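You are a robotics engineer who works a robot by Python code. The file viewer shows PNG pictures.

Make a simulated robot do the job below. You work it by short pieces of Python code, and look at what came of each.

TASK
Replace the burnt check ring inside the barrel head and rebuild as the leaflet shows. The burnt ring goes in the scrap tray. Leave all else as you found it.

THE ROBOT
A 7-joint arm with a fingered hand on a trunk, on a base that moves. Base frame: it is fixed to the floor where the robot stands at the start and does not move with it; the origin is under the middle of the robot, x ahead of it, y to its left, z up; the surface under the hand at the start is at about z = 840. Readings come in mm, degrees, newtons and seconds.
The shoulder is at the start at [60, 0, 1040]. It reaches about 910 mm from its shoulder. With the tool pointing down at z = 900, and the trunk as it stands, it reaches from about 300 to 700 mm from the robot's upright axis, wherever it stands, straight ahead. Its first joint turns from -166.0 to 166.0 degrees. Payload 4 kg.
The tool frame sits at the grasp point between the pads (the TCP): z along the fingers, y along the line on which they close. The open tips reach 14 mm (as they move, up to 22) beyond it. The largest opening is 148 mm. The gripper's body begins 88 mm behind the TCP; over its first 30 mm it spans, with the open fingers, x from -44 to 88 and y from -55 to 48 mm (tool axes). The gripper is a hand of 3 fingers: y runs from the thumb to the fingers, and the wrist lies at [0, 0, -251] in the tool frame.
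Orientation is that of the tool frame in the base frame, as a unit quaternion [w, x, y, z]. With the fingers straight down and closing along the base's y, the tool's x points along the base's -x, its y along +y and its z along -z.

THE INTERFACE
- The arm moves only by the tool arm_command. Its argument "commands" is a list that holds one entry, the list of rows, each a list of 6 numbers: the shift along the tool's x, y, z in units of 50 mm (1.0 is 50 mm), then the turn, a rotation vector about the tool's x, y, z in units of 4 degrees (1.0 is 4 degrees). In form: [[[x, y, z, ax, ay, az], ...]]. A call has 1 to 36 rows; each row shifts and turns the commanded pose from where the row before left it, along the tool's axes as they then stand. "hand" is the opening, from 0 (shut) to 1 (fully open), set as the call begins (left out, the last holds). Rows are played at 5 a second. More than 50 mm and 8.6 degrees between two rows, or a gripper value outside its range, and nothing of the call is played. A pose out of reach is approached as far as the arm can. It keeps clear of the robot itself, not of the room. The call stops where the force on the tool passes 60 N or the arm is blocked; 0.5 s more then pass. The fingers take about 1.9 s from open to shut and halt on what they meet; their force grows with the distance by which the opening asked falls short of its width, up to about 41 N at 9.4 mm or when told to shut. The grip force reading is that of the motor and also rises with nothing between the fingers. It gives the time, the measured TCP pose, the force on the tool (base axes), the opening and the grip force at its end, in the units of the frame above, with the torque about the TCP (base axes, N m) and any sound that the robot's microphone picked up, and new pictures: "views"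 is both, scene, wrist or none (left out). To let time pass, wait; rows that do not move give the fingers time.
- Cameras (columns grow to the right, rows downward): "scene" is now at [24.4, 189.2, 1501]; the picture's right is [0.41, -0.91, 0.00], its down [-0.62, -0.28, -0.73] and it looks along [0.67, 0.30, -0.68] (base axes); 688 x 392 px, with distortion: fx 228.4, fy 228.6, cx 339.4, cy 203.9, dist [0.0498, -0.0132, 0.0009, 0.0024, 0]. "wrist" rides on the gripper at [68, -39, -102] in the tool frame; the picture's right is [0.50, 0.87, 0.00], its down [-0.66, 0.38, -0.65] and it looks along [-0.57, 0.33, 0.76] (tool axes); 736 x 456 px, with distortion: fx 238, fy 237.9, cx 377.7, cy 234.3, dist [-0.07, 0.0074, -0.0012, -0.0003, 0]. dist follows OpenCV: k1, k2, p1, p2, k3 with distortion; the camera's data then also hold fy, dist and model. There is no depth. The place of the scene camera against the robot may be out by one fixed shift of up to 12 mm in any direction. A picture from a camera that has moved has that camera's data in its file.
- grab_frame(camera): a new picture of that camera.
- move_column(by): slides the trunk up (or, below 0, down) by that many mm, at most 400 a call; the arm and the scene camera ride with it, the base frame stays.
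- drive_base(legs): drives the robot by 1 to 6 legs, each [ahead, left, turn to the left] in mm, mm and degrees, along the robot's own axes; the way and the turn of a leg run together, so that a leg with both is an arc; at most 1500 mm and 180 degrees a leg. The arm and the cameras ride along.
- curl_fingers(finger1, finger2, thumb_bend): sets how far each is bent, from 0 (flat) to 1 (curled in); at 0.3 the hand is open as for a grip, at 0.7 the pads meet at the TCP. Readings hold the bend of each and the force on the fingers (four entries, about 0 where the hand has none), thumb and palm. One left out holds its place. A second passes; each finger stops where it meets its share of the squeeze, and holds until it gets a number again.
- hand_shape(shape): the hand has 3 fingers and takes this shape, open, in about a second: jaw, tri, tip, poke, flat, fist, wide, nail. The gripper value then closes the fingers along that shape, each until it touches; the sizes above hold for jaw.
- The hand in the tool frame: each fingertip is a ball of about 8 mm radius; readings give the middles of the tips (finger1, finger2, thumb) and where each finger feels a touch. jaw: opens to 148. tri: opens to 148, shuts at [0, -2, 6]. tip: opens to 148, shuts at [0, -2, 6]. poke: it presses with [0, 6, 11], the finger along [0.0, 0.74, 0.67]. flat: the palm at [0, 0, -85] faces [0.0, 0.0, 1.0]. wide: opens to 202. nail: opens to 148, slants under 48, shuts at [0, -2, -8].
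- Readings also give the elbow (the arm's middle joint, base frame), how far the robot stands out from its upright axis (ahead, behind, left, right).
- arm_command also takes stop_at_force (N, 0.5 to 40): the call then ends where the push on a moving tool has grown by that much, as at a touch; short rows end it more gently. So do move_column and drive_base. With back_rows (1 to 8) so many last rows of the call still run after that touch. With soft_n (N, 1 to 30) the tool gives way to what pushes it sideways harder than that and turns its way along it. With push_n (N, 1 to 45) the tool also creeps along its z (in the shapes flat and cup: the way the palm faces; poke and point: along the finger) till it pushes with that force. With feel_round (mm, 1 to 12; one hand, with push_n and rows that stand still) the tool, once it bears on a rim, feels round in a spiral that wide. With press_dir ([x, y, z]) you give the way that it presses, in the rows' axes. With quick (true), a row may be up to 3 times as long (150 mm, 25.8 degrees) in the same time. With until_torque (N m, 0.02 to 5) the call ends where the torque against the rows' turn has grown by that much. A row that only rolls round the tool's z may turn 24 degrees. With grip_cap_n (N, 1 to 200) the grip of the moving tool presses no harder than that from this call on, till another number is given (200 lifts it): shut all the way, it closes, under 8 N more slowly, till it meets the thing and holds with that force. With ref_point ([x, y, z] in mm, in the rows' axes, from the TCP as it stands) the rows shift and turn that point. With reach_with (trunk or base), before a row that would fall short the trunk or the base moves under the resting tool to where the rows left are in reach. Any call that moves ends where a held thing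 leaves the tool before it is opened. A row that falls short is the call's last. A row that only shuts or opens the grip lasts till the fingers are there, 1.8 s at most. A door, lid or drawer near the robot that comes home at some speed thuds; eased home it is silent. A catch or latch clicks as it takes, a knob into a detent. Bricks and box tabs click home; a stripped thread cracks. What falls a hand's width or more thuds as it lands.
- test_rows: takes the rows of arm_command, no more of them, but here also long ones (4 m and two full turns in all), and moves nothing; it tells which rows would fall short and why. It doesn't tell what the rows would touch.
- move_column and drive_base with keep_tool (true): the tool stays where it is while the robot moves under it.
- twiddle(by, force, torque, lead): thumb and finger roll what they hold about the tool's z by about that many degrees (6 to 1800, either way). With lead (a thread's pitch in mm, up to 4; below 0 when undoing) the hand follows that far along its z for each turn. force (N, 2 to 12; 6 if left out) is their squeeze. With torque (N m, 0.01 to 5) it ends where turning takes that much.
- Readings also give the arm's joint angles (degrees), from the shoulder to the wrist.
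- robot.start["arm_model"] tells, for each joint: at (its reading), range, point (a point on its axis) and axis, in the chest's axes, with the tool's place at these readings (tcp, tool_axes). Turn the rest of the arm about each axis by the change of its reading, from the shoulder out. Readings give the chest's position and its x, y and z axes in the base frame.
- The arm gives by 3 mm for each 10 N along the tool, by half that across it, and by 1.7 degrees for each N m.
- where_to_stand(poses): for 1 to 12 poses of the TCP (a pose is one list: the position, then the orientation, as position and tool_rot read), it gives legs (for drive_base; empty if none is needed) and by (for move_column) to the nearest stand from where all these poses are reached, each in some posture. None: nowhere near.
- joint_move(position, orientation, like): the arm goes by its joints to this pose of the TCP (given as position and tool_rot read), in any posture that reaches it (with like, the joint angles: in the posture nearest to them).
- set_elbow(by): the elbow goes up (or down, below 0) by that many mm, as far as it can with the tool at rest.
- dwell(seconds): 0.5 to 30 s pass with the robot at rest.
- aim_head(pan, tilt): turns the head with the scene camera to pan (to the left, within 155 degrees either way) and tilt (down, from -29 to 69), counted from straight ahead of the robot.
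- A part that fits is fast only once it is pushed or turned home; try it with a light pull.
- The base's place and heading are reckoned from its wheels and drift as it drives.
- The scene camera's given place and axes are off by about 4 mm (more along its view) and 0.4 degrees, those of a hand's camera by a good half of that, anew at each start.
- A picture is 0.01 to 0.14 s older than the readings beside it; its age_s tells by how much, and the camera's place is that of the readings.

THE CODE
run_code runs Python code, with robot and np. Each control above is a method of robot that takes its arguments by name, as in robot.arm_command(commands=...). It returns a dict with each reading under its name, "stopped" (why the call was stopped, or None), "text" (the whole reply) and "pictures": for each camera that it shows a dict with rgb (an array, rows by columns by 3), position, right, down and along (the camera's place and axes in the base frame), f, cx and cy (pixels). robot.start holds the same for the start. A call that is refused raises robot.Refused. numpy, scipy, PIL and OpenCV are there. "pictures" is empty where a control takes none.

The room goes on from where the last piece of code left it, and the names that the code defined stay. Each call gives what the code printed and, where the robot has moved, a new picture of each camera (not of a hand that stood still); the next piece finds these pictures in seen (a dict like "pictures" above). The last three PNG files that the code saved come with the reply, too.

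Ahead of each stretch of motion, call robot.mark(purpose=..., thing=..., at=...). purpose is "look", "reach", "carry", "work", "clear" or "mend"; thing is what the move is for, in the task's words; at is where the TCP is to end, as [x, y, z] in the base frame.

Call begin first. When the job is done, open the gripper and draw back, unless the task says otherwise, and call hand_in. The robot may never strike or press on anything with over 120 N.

Request:
begin()

```text
The code runs in /workdir/runs/start0.
time_s: 0.0
position: [430.8, -7.0, 1139.4]
tool_rot: [-0.001, 0.0, 1.0, 0.0]
wrist_force: [-0.2, 0.1, -0.6]
torque: [0.01, 0.02, -0.01]
width: 147.9
gripper_force: 0.0
shape: jaw
bend: [0.3, 0.3, 0.3]
finger forces: [0.1, 0.0, 0.0, 0.1, 0.1, 0.1]
fingertips: [[71.0, 41.3, 6.3], [-71.0, 40.2, 6.6], [0.5, -81.9, 6.4]]
joint angles: [0.7, 1.7, -0.3, 92.0, 0.0, 86.2, -91.1]
elbow: [104.5, -0.7, 1373.6]
trunk travel left (down, up): [-475.0, 115.0]
robot x, y, heading: [0.4, 3.6, -0.0]
stands out: [514.0, 285.0, 340.0, 261.0]
chest position: [0.1, -0.8, 1040.1]
chest axes: [[1.0, 0.0, 0.0], [0.0, 1.0, -0.0001], [0.0, 0.0001, 1.0]]
head pan, tilt: [24.3, 42.9]
at 0 s; pictures: scene, wrist
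```

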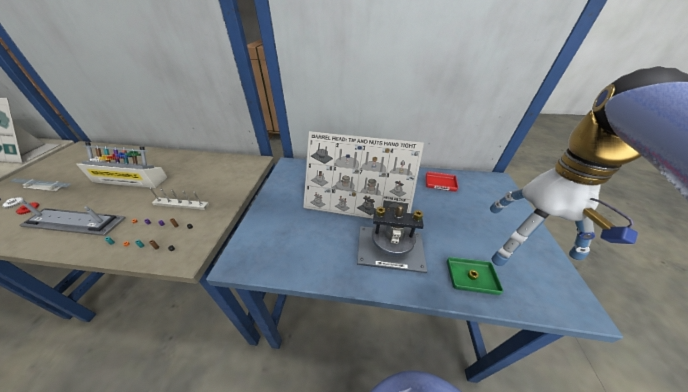

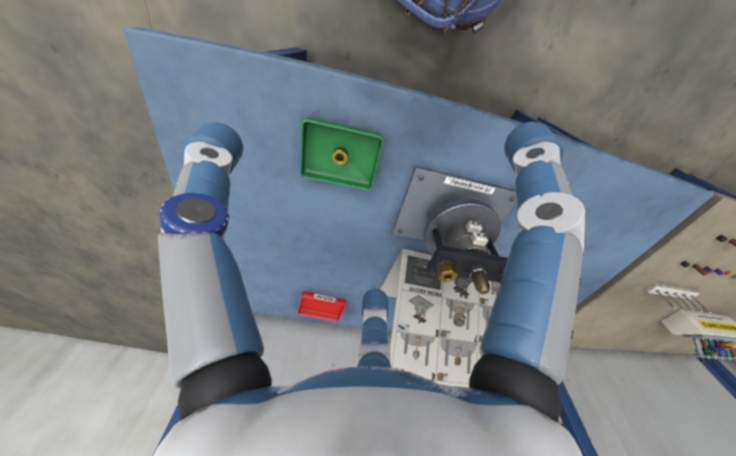

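```python
import numpy as np, cv2
from PIL import Image
S=robot.start
print(S.keys())
for k,v in S['pictures'].items():
    print(k,{a:(b if a!='rgb' else b.shape) for a,b in v.items()})
print(S['arm_model'])
def crop(p,x0,y0,x1,y1,s,name):
    im=p['rgb'][y0:y1,x0:x1]
    im=cv2.resize(im,None,fx=s,fy=s,interpolation=cv2.INTER_CUBIC)
    Image.fromarray(im).save(name)
crop(S['pictures']['scene'],295,120,475,300,6,'a.png')
crop(S['pictures']['wrist'],290,110,530,400,4,'b.png')
```

```text
dict_keys(['stopped', 'text', 'time_s', 'position', 'tool_rot', 'wrist_force', 'torque', 'width', 'gripper_force', 'shape', 'bend', 'finger forces', 'fingertips', 'joint angles', 'elbow', 'trunk travel left (down, up)', 'robot x, y, heading', 'stands out', 'chest position', 'chest axes', 'head pan, tilt', 'pictures', 'arm_model'])
scene {'position': array([  24.4,  189.2, 1501. ]), 'right': array([ 0.4119, -0.9112,  0.    ]), 'down': array([-0.6198, -0.2802, -0.733 ]), 'along': array([ 0.668 ,  0.3019, -0.6802]), 'f': 228.4, 'cx': 339.4, 'cy': 203.9, 'fy': 228.6, 'dist': array([ 0.0498, -0.0132,  0.0009,  0.0024,  0.    ]), 'model': 'radial', 'age_s': 0.089, 'rgb': (392, 688, 3)}
wrist {'position': array([ 364.8,  -45.9, 1240.7]), 'right': array([-5.003e-01,  8.658e-01,  6.000e-04]), 'down': array([0.6557, 0.3784, 0.6533]), 'along': array([ 0.5655,  0.3273, -0.757 ]), 'f': 238.0, 'cx': 377.7, 'cy': 234.3, 'fy': 237.9, 'dist': array([-0.07  ,  0.0074, -0.0012, -0.0003,  0.    ]), 'model': 'radial', 'age_s': 0.095, 'rgb': (456, 736, 3)}
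{'at': [0.72, 1.74, -0.35, 92.02, 0.01, 86.24, -91.07], 'range': [[-164.0, 164.0], [-84.0, 118.0], [-147.0, 147.0], [2.0, 147.0], [-164.0, 164.0], [-115.0, 115.0], [-172.0, 172.0]], 'point': [[60.0, -0.1, -161.7], [60.0, -0.1, 0.2], [63.0, -0.1, 101.1], [106.7, -0.9, 335.5], [212.3, -2.9, 365.2], [431.7, -7.0, 350.8], [431.7, -7.0, 280.8]], 'axis': [[0.0, 0.0001, -1.0], [0.0126, 0.9999, 0.0001], [0.0303, -0.0004, 0.9995], [0.0186, 0.9998, -0.0001], [0.9977, -0.0186, -0.0655], [0.0187, 0.9998, 0.0], [0.0001, 0.0, -1.0]], 'slides': [False, False, False, False, False, False, False], 'tcp': [431.7, -6.9, 100.1], 'tool_axes': [[-1.0, 0.0, -0.0001], [0.0, 1.0, 0.0], [0.0001, 0.0, -1.0]]}
at 0 s; pictures: a.png, b.png
```

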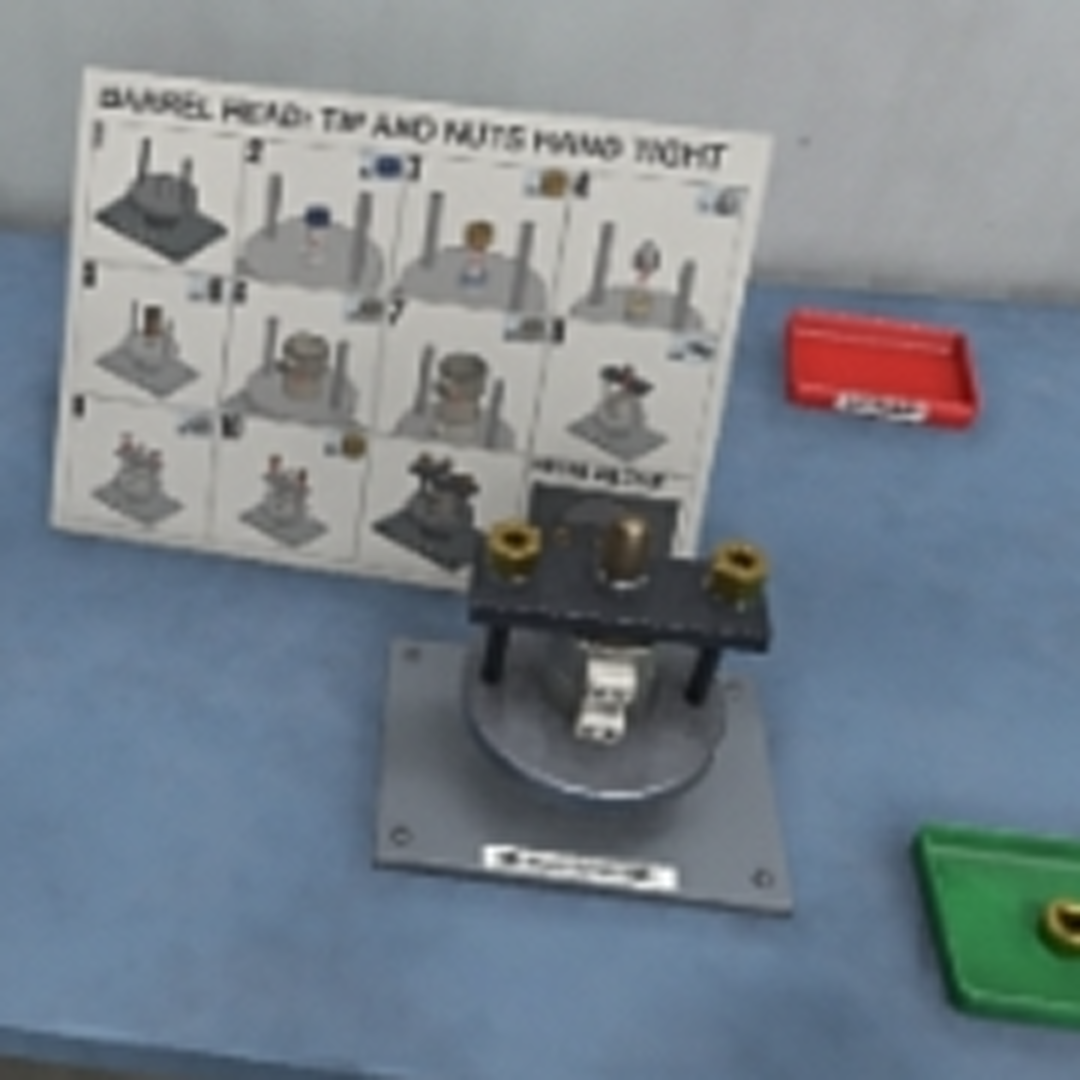

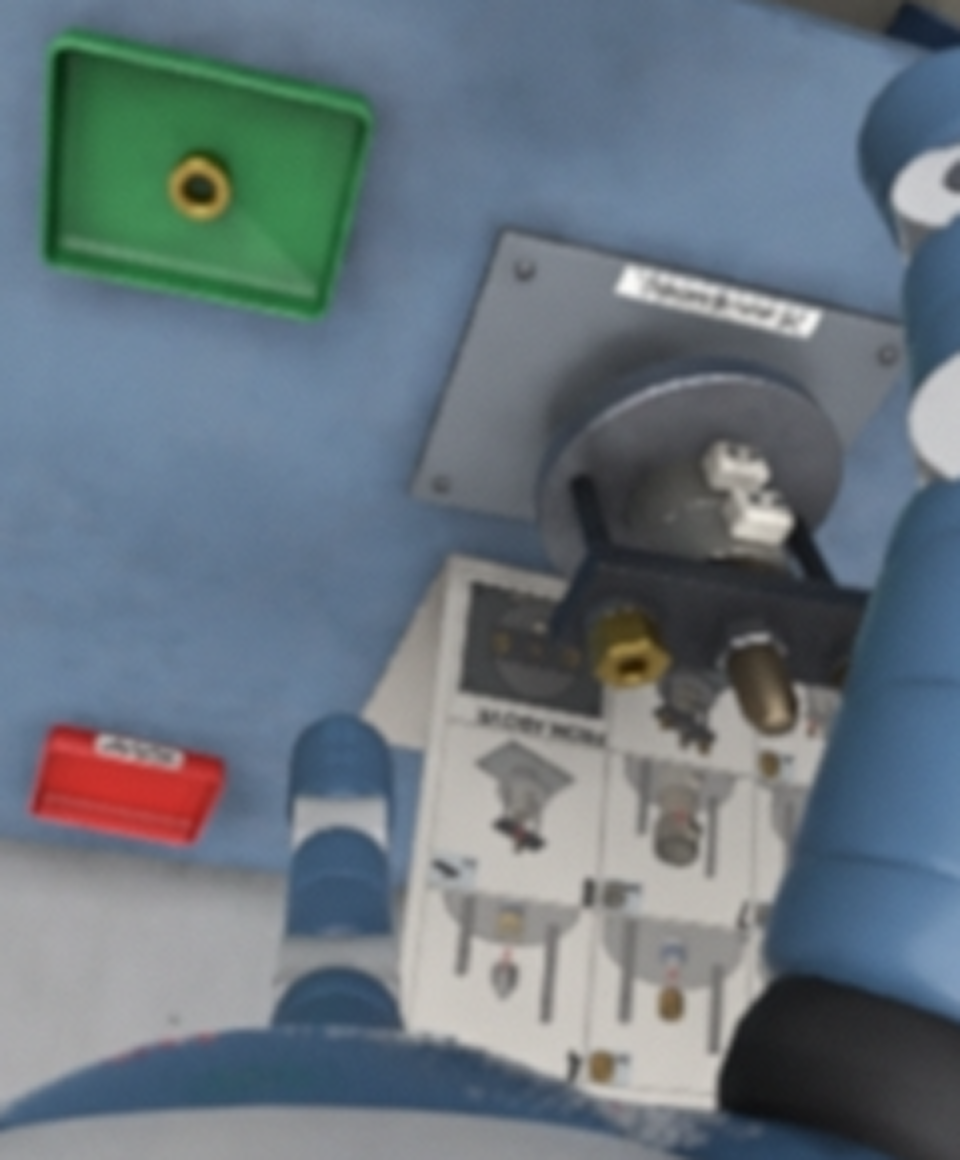

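```python
from scipy.spatial.transform import Rotation as Rot
def K(p): return np.array([[p['f'],0,p['cx']],[0,p['fy'],p['cy']],[0,0,1.]])
def Rc(p): return np.array([p['right'],p['down'],p['along']]).T
def ray(p,u,v):
    x=cv2.undistortPointsIter(np.array([[[u,v]]],float),K(p),np.array(p['dist'],float),None,None,(3,100,1e-9))[0,0]
    d=Rc(p)@np.array([x[0],x[1],1.]); return np.array(p['position'],float),d/np.linalg.norm(d)
def proj(p,X):
    X=np.atleast_2d(np.array(X,float)); Xc=(X-p['position'])@Rc(p)
    uv,_=cv2.projectPoints(Xc,np.zeros(3),np.zeros(3),K(p),np.array(p['dist'],float)); return uv[:,0]
def onz(p,u,v,z):
    o,d=ray(p,u,v); return o+d*(z-o[2])/d[2]
def tri(*obs):
    A=np.zeros((3,3));b=np.zeros(3);rs=[]
    for p,u,v in obs:
        o,d=ray(p,u,v);M=np.eye(3)-np.outer(d,d);A+=M;b+=M@o;rs.append((o,M))
    X=np.linalg.solve(A,b); return X,[round(float(np.linalg.norm(M@(X-o))),1) for o,M in rs]
np.set_printoptions(precision=1,suppress=True)
s0=S['pictures']['scene'];w0=S['pictures']['wrist']
def sc(x,y): return (s0,295+(x+.5)/6-.5,120+(y+.5)/6-.5)
def wr(x,y): return (w0,290+(x+.5)/4-.5,110+(y+.5)/4-.5)
pts={'nutR':(sc(742,558),wr(631,666)),'noz':(sc(629,520),wr(777,720)),'plate FR':(sc(793,910),wr(504,231)),'screwFR':(sc(763,878),wr(524,268)),'screwFL':(sc(401,835),wr(888,353)),'screwBR':(sc(735,690),wr(441,485)),'ring':((s0,473.5,273),wr(199,189)),'studR foot':(sc(697,700),wr(582,481)),'red label':(sc(882,408),wr(141,751))}
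for k,v in pts.items(): print(k,*tri(*v))
for k,(u,v) in {'tableFL':(208,281),'tableFR':(620,339),'tableBL':(278,158),'tableBR':(520,175),'leafBL':(304,208),'redFL':(426,187),'redFR':(458,191),'gFL':(449,288),'gFR':(503,294),'gBL':(447,258),'gBR':(492,262)}.items(): print(k,onz(s0,u,v,840))
```

```text
nutR [ 547.7  174.9 1025.7] [2.9, 2.9]
noz [ 534.4  229.1 1039.9] [3.9, 3.9]
plate FR [486.9 100.4 857.9] [0.5, 0.5]
screwFR [496.3 117.4 861.3] [1.3, 1.3]
screwFL [444.4 299.6 855.9] [1.8, 1.8]
screwBR [618.  153.9 861.9] [1.3, 1.3]
ring [526.8 -22.4 876.2] [0.0, 0.0]
studR foot [544.8 174.1 923.5] [1.7, 1.7]
red label [925.6 107.6 862.7] [3.9, 3.9]
tableFL [188.5 708.8 840. ]
tableFR [ 509.3 -365.2  840. ]
tableBL [868.9 935.4 840. ]
tableBR [1213.1 -217.2  840. ]
leafBL [589.8 606.9 840. ]
redFL [940.6 168.4 840. ]
redFR [968.6  35.9 840. ]
gFL [470.9  29.9 840. ]
gFR [ 518.  -111.9  840. ]
gBL [579.5  45.  840. ]
gBR [624.8 -87.4 840. ]
at 0 s; pictures: none, as the robot has not moved
```

```python
crop(s0,330,280,630,392,4,'a.png')
crop(w0,240,0,600,130,3,'b.png')
for z in (200,300,400,500,600,700,840):
    print(z,onz(s0,415,373,z),onz(w0,455,30,z), onz(s0,375,391,z),onz(s0,458,391,z),onz(w0,398,0,z),onz(w0,501,0,z))
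print('leaf BR?',tri(sc(714,332),wr(432,715)))
print('panel8',tri(sc(626,380),wr(519,832)))
print('panel4',tri(sc(647,258),wr(506,978)))
print('panel3',tri(sc(479,236),wr(671,1003)))
print('panel7',tri(sc(463,368),wr(676,850)))
print('tableFR',tri((s0,621,338),(w0,126,29)))
print(robot.where_to_stand(poses=[[950,110,880,0,0,1,0],[535,229,1100,0,0,1,0]]))
```

```text
200 [406.6 -17.1 200. ] [207.8 170.9 200. ] [268.7 130.  200. ] [ 422.3 -196.9  200. ] [241.5 -40.1 200. ] [ 63.4 247.6 200. ]
300 [377.2  -1.2 300. ] [222.9 150.1 300. ] [250.  134.6 300. ] [ 391.7 -167.2  300. ] [253.3 -40.7 300. ] [ 92.3 219.4 300. ]
400 [347.8  14.6 400. ] [238.  129.3 400. ] [231.2 139.1 400. ] [ 361.1 -137.6  400. ] [265.2 -41.2 400. ] [121.3 191.2 400. ]
500 [318.5  30.5 500. ] [253.1 108.4 500. ] [212.4 143.7 500. ] [ 330.5 -107.9  500. ] [277.  -41.8 500. ] [150.3 163.  500. ]
600 [289.1  46.3 600. ] [268.1  87.6 600. ] [193.6 148.2 600. ] [299.9 -78.2 600. ] [288.9 -42.3 600. ] [179.2 134.8 600. ]
700 [259.7  62.2 700. ] [283.2  66.8 700. ] [174.8 152.8 700. ] [269.4 -48.5 700. ] [300.7 -42.9 700. ] [208.2 106.6 700. ]
840 [218.6  84.4 840. ] [304.4  37.6 840. ] [148.5 159.1 840. ] [226.5  -7.  840. ] [317.3 -43.7 840. ] [248.7  67.1 840. ]
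leaf BR? (array([728.1, 211.9, 974.5]), [48.3, 48.3])
panel8 (array([727.9, 266.8, 977. ]), [4.1, 4.1])
panel4 (array([ 763.9,  275.1, 1041.2]), [4.5, 4.5])
panel3 (array([ 746.6,  374.6, 1042. ]), [3.9, 3.9])
panel7 (array([706.9, 363.9, 971.6]), [3.4, 3.4])
tableFR (array([ 519.5, -370.9,  829.9]), [4.6, 4.6])
{'stopped': None, 'text': 'legs: [[375.0, 75.0, 0.0], [0.0, 0.0, 15.0]]\nby: -100.0', 'legs': [[375.0, 75.0, 0.0], [0.0, 0.0, 15.0]], 'by': -100.0, 'pictures': {}}
at 0 s; pictures: scene, wrist, a.png, b.png
```

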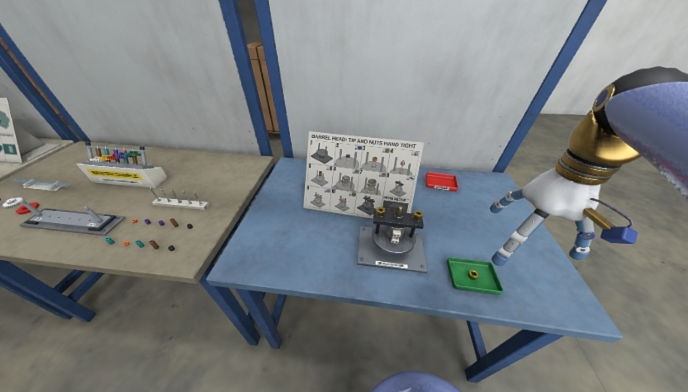

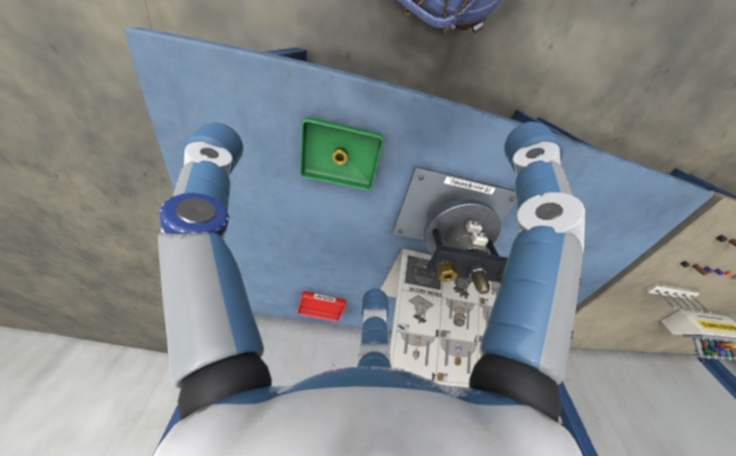

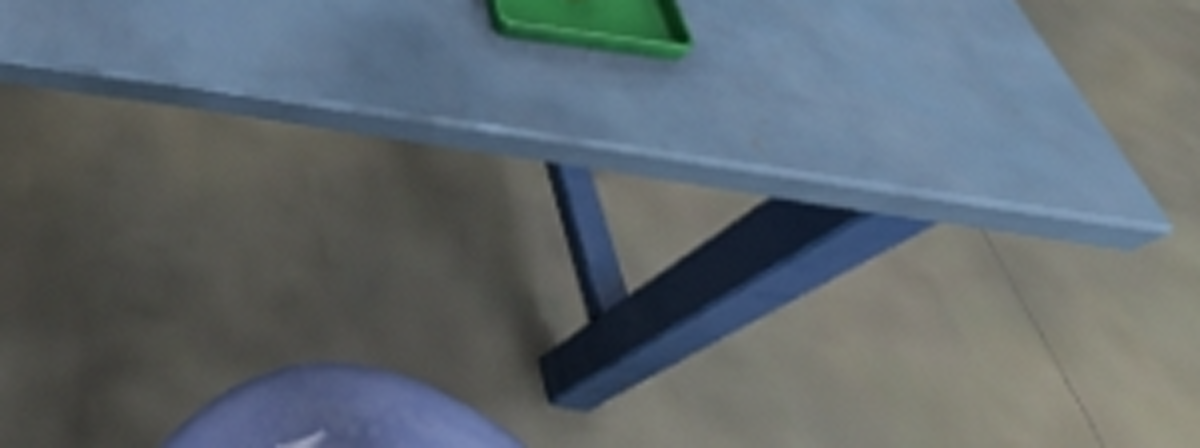

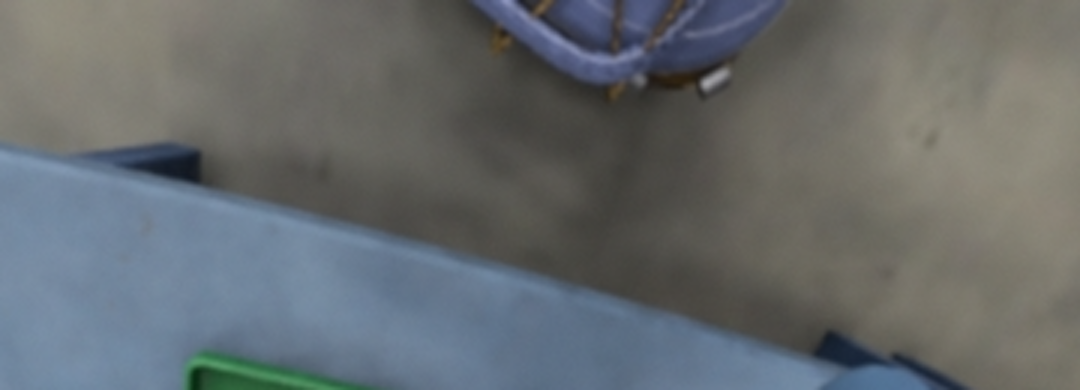

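```python
robot.mark(purpose="look",thing="barrel head and table edge",at=[431,-7,1139])
r=robot.aim_head(pan=-10,tilt=58)
print(r['text'])
s1=r['pictures']['scene']
print({a:b for a,b in s1.items() if a!='rgb'})
crop(s1,0,0,688,392,2,'a.png')
```

```text
time_s: 1.4
position: [430.8, -7.0, 1139.4]
tool_rot: [-0.001, 0.0, 1.0, 0.0]
wrist_force: [0.0, -0.5, -0.2]
torque: [0.0, 0.01, 0.0]
width: 147.9
gripper_force: 0.0
shape: jaw
bend: [0.3, 0.3, 0.3]
finger forces: [0.0, 0.0, 0.0, 0.0, 0.0, 0.1]
fingertips: [[71.0, 41.3, 6.3], [-71.0, 40.2, 6.6], [0.5, -81.9, 6.4]]
joint angles: [0.7, 1.7, -0.3, 92.0, 0.0, 86.2, -91.1]
elbow: [104.5, -0.7, 1373.6]
trunk travel left (down, up): [-475.0, 115.0]
robot x, y, heading: [0.4, 3.6, -0.0]
stands out: [514.0, 285.0, 325.0, 261.0]
chest position: [0.1, -0.8, 1040.1]
chest axes: [[1.0, 0.0, 0.0], [0.0, 1.0, -0.0001], [0.0, 0.0001, 1.0]]
head pan, tilt: [-10.0, 58.0]
{'position': array([  14.7,  137.9, 1478.6]), 'right': array([-0.2, -1. ,  0. ]), 'down': array([-0.8,  0.1, -0.5]), 'along': array([ 0.5, -0.1, -0.8]), 'f': 228.4, 'cx': 339.4, 'cy': 203.9, 'fy': 228.6, 'dist': array([ 0., -0.,  0.,  0.,  0.]), 'model': 'radial', 'age_s': 0.083}
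at 1 s; pictures: scene, wrist, a.png
```

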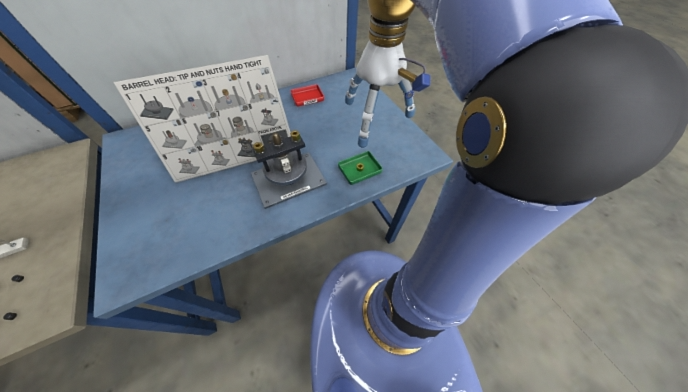

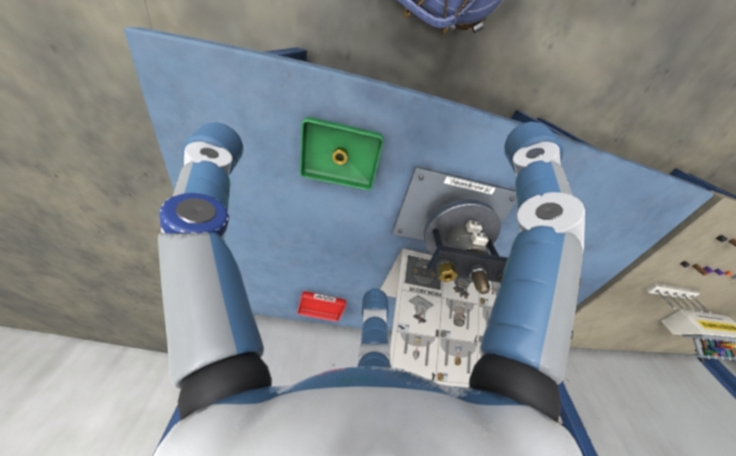

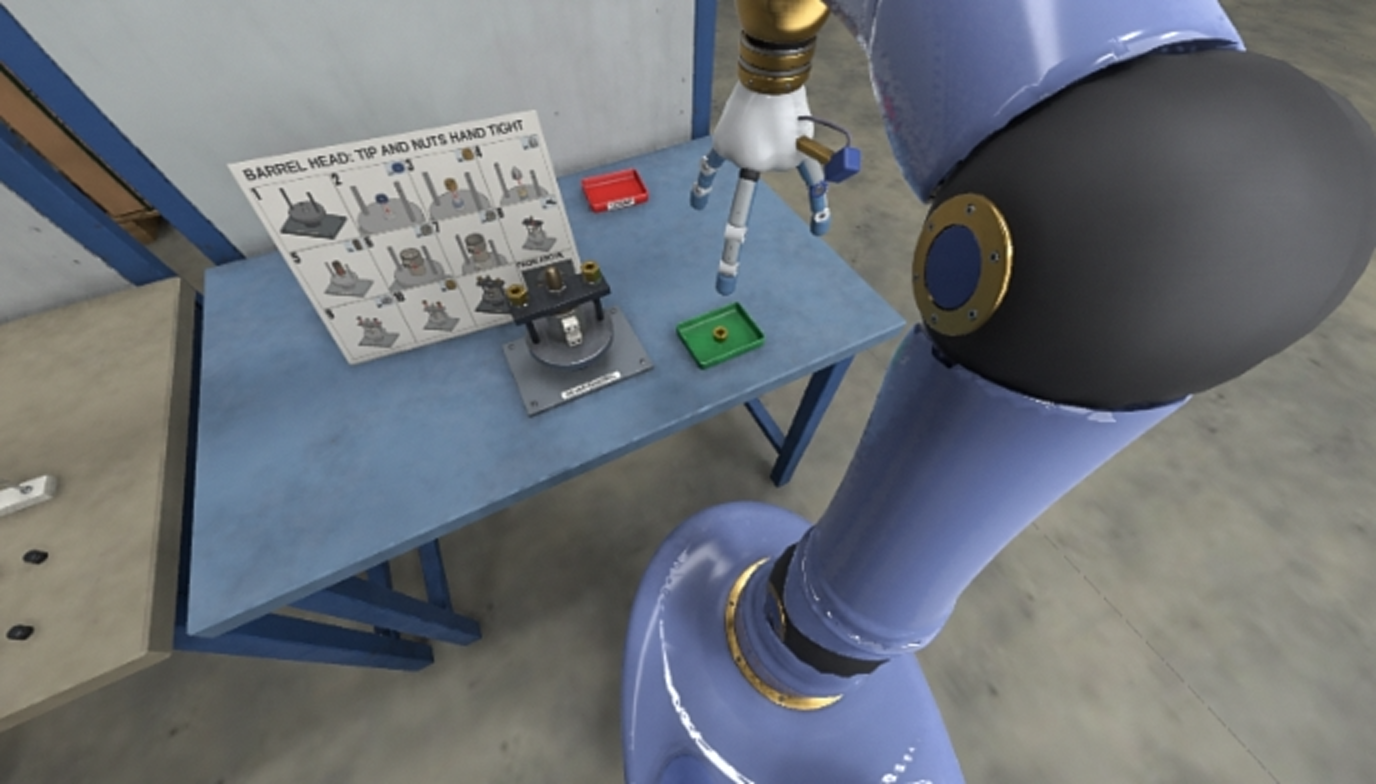

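```python
np.set_printoptions(precision=1,suppress=True)
for z in (800,840,880):
    print(z,[onz(s1,u/2,v/2,z) for u,v in [(755,502),(700,514),(800,514),(660,555),(628,630)]])
    print('  s0',[onz(s0,u,v,z) for u,v in [(415,372),(390,378),(440,378),(373,391),(460,391)]])
crop(s1,230,80,400,220,7,'a.png')
def s1c(x,y): return (s1,230+(x+.5)/7-.5,80+(y+.5)/7-.5)
print(tri((s0,621,337),(s1,452.5,161.5),(w0,126,29)))
print(tri((s0,208,281),(s1,94,317)))
crop(s1,105,45,300,190,6,'b.png')
```

```text
800 [array([242.6, -21.6, 800. ]), array([238.4,  65.9, 800. ]), array([212.9, -83.7, 800. ]), array([188.7, 135.2, 800. ]), array([100.4, 191.9, 800. ])]
  s0 [array([232.3,  78.4, 800. ]), array([194.7, 131.4, 800. ]), array([246.2,  21.6, 800. ]), array([154.1, 161.6, 800. ]), array([240.8, -23.1, 800. ])]
840 [array([229.2, -12.2, 840. ]), array([225.2,  70.1, 840. ]), array([201.2, -70.6, 840. ]), array([178.5, 135.3, 840. ]), array([ 95.4, 188.7, 840. ])]
  s0 [array([220.5,  84.7, 840. ]), array([184.9, 134.7, 840. ]), array([233.6,  31.2, 840. ]), array([146.7, 163.2, 840. ]), array([228.4, -10.9, 840. ])]
880 [array([215.7,  -2.8, 880. ]), array([212. ,  74.4, 880. ]), array([189.5, -57.6, 880. ]), array([168.2, 135.5, 880. ]), array([ 90.3, 185.5, 880. ])]
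  s0 [array([208.6,  91.1, 880. ]), array([175.2, 138. , 880. ]), array([220.9,  40.7, 880. ]), array([139.3, 164.8, 880. ]), array([216.1,   1.2, 880. ])]
(array([ 517.7, -368.7,  836.3]), [2.8, 4.0, 6.7])
(array([168.9, 646.3, 919.4]), [0.1, 0.1])
at 1 s; pictures: a.png, b.png
```

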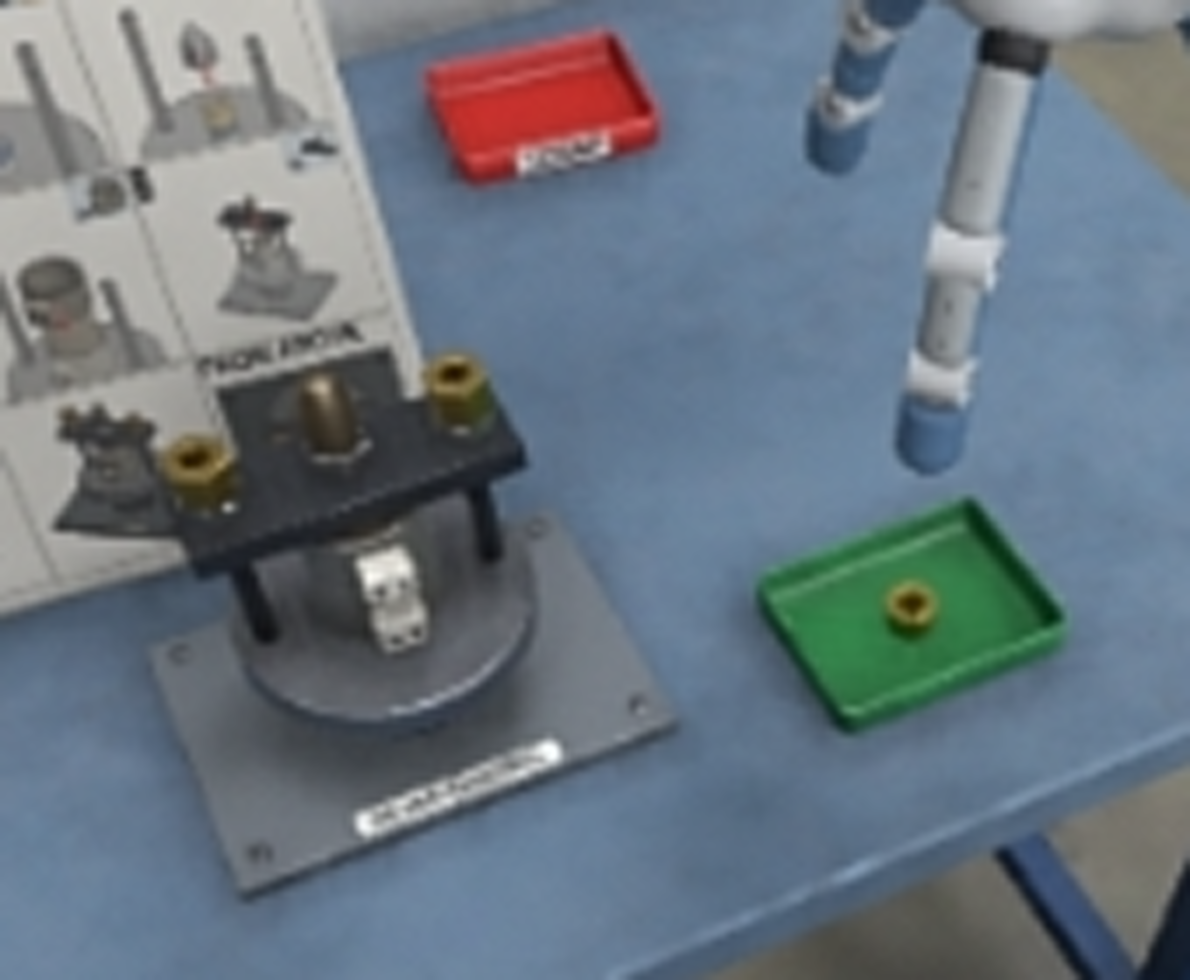

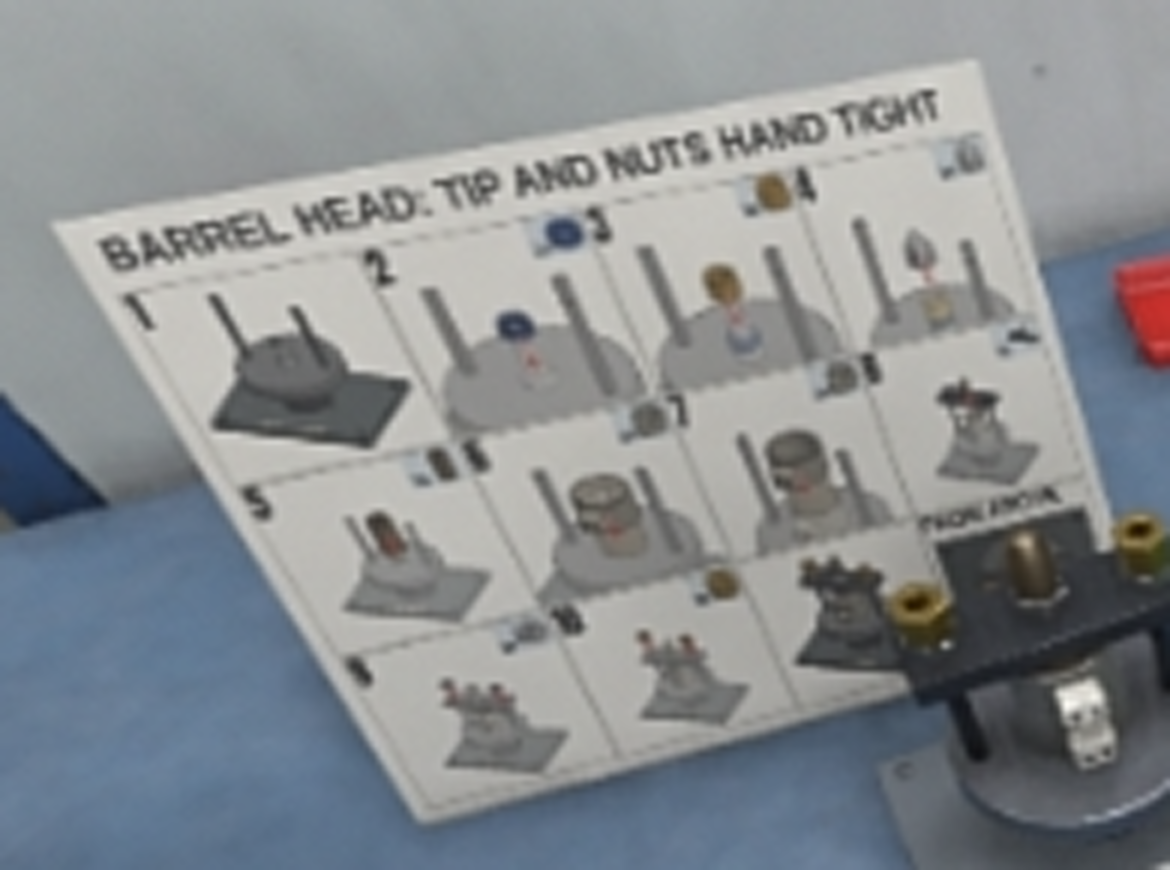

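```python
a=onz(s1,94,317,840);b=onz(s1,452.5,161.5,840);print(a,b)
d=(a-b)/np.linalg.norm(a-b);n=np.array([d[1],-d[0],0]);print(np.degrees(np.arctan2(n[1],n[0])),a@n)
a=onz(w0,126,29,840);b=onz(w0,700,185,840);print(a,b)
d2=(b-a)/np.linalg.norm(a-b);n2=np.array([d2[1],-d2[0],0]);print(np.degrees(np.arctan2(n2[1],n2[0])),a@n2)
for x,y in [(428,72),(612,33),(660,112),(468,162)]:
    P=onz(*s1c(x,y),860);print('red',P,P@n,P@d)
for x,y in [(48,733),(226,762),(197,842),(31,812)]:
    P=onz(*wr(x,y),860);print('red w',P,P@n,P@d)
for x,y in [(245,893),(678,722),(553,513),(150,650)]:
    P=onz(*s1c(x,y),848);print('plate',P,P@n,P@d)
for x,y in [(504,231),(413,495),(905,323)]:
    P=onz(*wr(x,y),848);print('plate w',P,P@n,P@d)
print(onz(*s1c(911,601),857),onz(*wr(199,189),857))
print(tri(s1c(455,372),wr(631,666)),tri(s1c(322,380),wr(777,720)),tri(s1c(911,601),wr(199,189)),tri(s1c(637,705),wr(524,268)))
```

```text
[191.  718.5 840. ] [ 516.1 -370.8  840. ]
16.619676295976493 388.52776905179365
[ 515.4 -357.3  840. ] [203.7 652.3 840. ]
17.15675383625053 387.0183615127698
red [1037.1  184.5  860. ] 1046.5122839627054 -119.79782535984603
red [1060.2   61.   860. ] 1033.369621730778 -244.75913043786298
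red [969.4  41.4 860. ] 940.7365287848652 -237.60604648285283
red [939.  166.2 860. ] 947.304096803355 -109.2950848348464
red w [935.5  44.8 860. ] 909.2204621810009 -224.6019844526304
red w [904.6 164.1 860. ] 913.7200212247684 -101.48504952482881
red w [1016.5  191.   860. ] 1028.6988739239523 -107.72158014431561
red w [1041.4   65.2  860. ] 1016.4891033690016 -235.4018317014904
plate [431.9 309.  848. ] 502.2030918028789 172.56784403425678
plate [494.9  99.1 848. ] 502.5320185986922 -46.62633153563473
plate [645.7 145.2 848. ] 660.2891349431615 -45.511752702220804
plate [585.7 355.4 848. ] 662.8640844284538 173.0820744821576
plate w [489.7 103.8 848. ] 498.9516619357413 -40.5774079949967
plate w [639.4 151.1 848. ] 655.8899272537036 -38.06251954146528
plate w [428.7 298.5 848. ] 496.15537246121664 163.45073712127314
[543.8 -28.7 857. ] [535.3 -21.2 857. ]
(array([ 546.5,  173.6, 1027.6]), [3.2, 3.2]) (array([ 530.7,  223.7, 1043.9]), [3.5, 3.5]) (array([525.4, -22.7, 878.8]), [0.2, 0.2]) (array([496. , 117.2, 862.5]), [1.5, 1.5])
at 1 s; pictures: none, as the robot has not moved
```

```python
robot.mark(purpose="reach",thing="barrel head",at=[544,104,1139])
r=robot.drive_base(legs=[[126,-32,16.8]])
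print(r['text'])
s2=r['pictures']['scene']
w2=robot.grab_frame(camera='wrist')['pictures']['wrist']
crop(s2,0,0,688,392,2,'a.png')
crop(w2,300,100,620,420,4,'b.png')
```

```text
time_s: 3.1
position: [544.0, 114.3, 1139.8]
tool_rot: [0.0, -0.156, 0.988, 0.0]
wrist_force: [0.4, -0.2, 0.1]
torque: [0.01, 0.0, 0.01]
width: 147.9
gripper_force: 0.1
shape: jaw
bend: [0.3, 0.3, 0.3]
finger forces: [0.0, 0.0, 0.1, 0.1, 0.0, 0.0]
fingertips: [[71.0, 41.3, 6.3], [-71.0, 40.2, 6.6], [0.5, -81.9, 6.4]]
joint angles: [0.7, 1.7, -0.3, 92.0, 0.0, 86.2, -91.1]
elbow: [233.8, 20.9, 1375.6]
trunk travel left (down, up): [-475.0, 115.0]
robot x, y, heading: [130.3, -15.8, 18.0]
stands out: [515.0, 342.0, 325.0, 292.0]
chest position: [132.4, -11.5, 1040.3]
chest axes: [[0.9518, 0.3068, -0.0003], [-0.3068, 0.9518, 0.0], [0.0003, 0.0001, 1.0]]
head pan, tilt: [-10.0, 58.0]
at 3 s; pictures: scene, wrist, a.png, b.png
```

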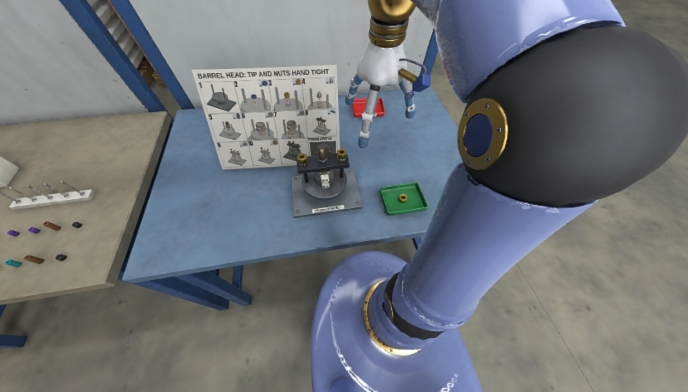

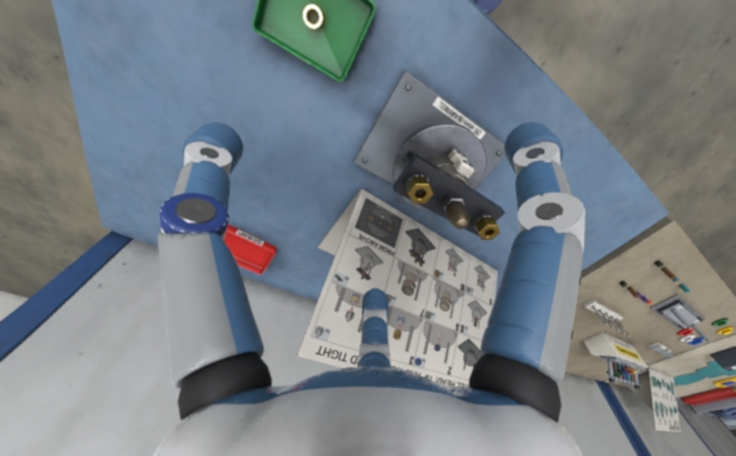

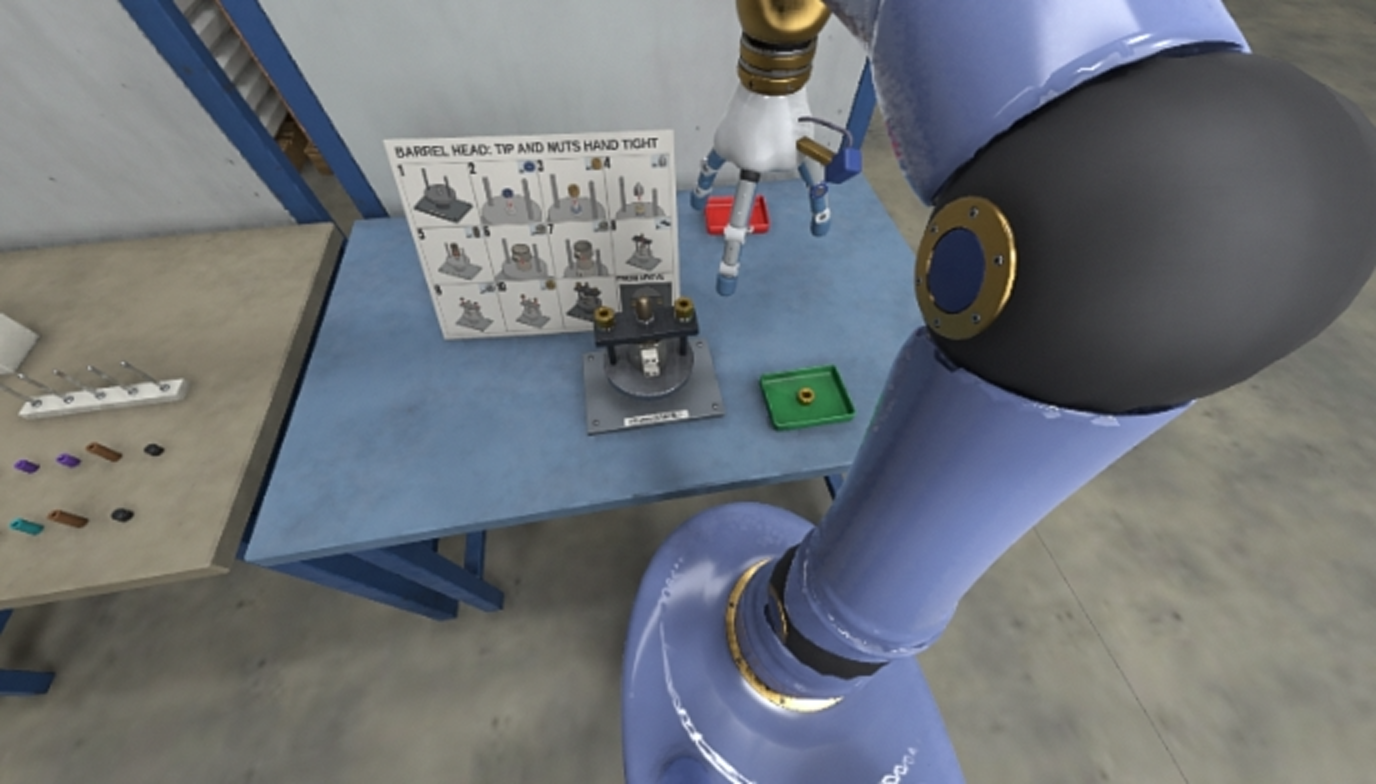

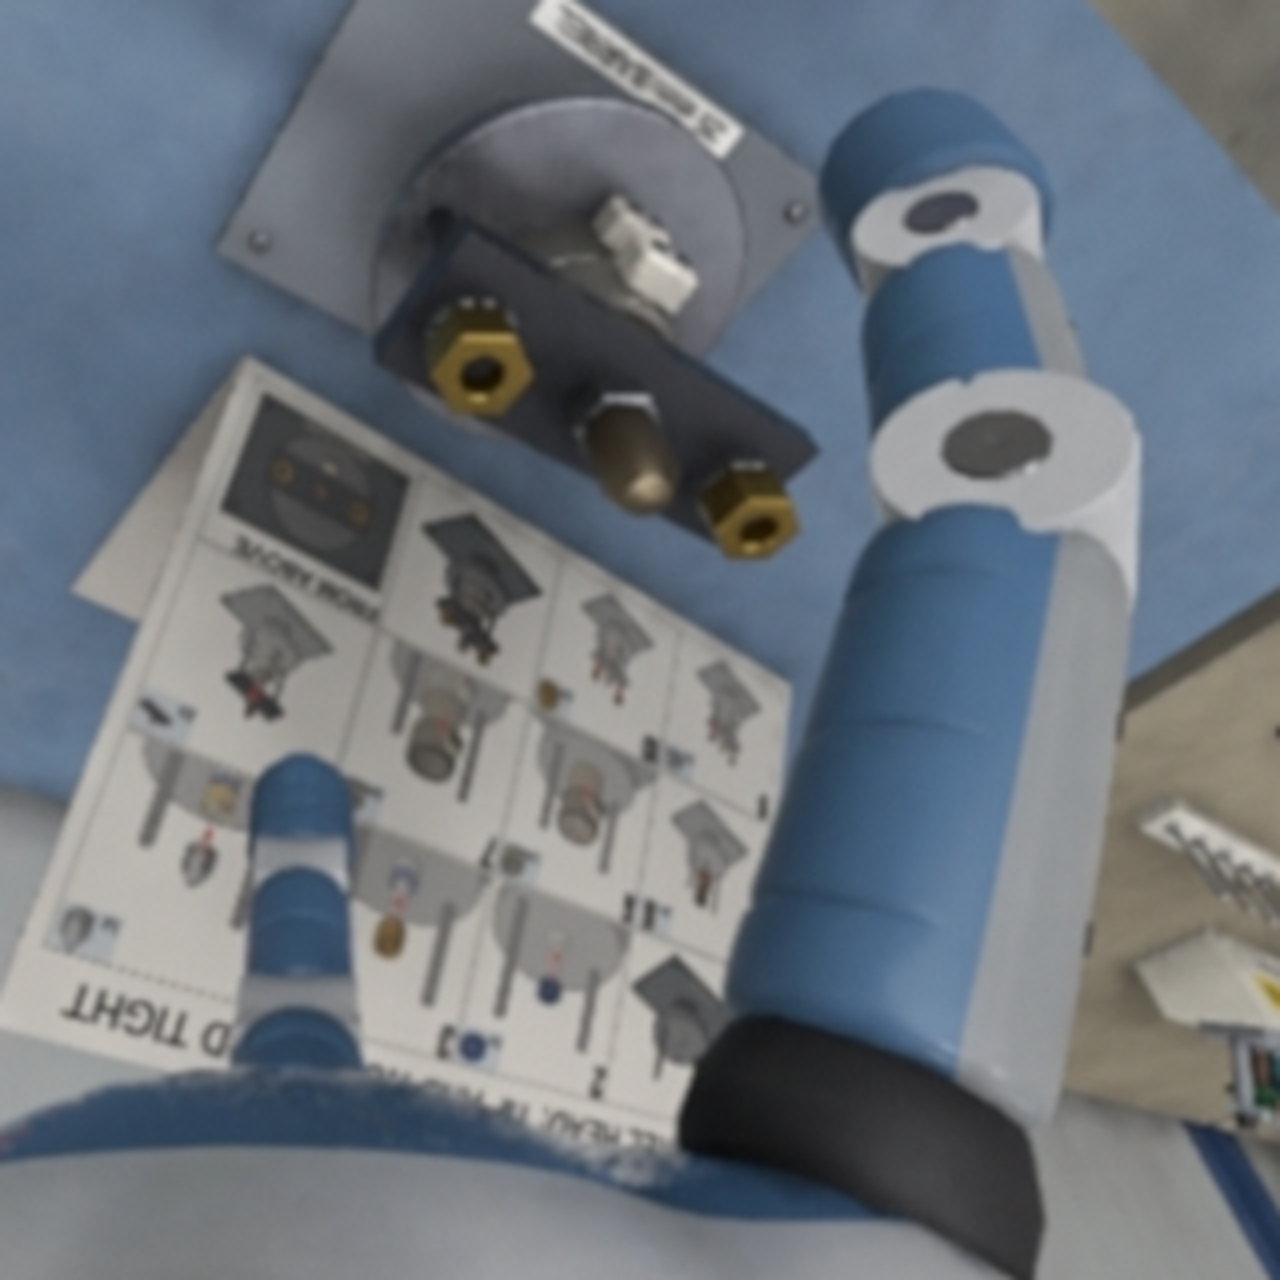

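```python
def w2c(x,y): return (w2,300+(x+.5)/4-.5,100+(y+.5)/4-.5)
crop(s2,285,135,375,225,12,'a.png')
def rectify(p,o,ex,ey,W,H,s,name=None):
    # picture of the plane through o (top-left corner), ex to the right, ey downward, s px per mm
    gx,gy=np.meshgrid((np.arange(int(W*s))+.5)/s,(np.arange(int(H*s))+.5)/s)
    X=np.array(o,float)+gx[...,None]*np.array(ex)+gy[...,None]*np.array(ey)
    Xc=(X.reshape(-1,3)-p['position'])@Rc(p)
    x=Xc[:,0]/Xc[:,2];y=Xc[:,1]/Xc[:,2];k1,k2,p1,p2,k3=p['dist'];r2=x*x+y*y
    f=1+k1*r2+k2*r2**2+k3*r2**3
    u=p['f']*(x*f+2*p1*x*y+p2*(r2+2*x*x))+p['cx'];v=p['fy']*(y*f+p1*(r2+2*y*y)+2*p2*x*y)+p['cy']
    im=cv2.remap(p['rgb'],u.reshape(gx.shape).astype(np.float32),v.reshape(gx.shape).astype(np.float32),cv2.INTER_CUBIC)
    if name: Image.fromarray(im).save(name)
    return im
print('nutR',tri(wr(631,666),w2c(483,372)))
print('noz',tri(wr(777,720),w2c(648,490)))
print('screwFR',tri(wr(524,268),(w2,408.5,88)))
print('screwBR',tri(wr(441,485),w2c(259,239)))
print('screwFL',tri(wr(888,353),w2c(795,211)))
print('ring',tri(wr(199,189),(w2,313,16.5)))
```

```text
nutR (array([ 547.5,  182.4, 1020. ]), [4.0, 4.0])
noz (array([ 530.4,  231.5, 1038.5]), [3.5, 3.5])
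screwFR (array([500.1, 129.4, 840.2]), [4.5, 4.5])
screwBR (array([623.5, 164. , 847.8]), [4.3, 4.3])
screwFL (array([442.5, 305.2, 851.7]), [3.1, 3.1])
ring (array([537.9, -17.8, 845.8]), [3.5, 3.5])
at 3 s; pictures: a.png
```

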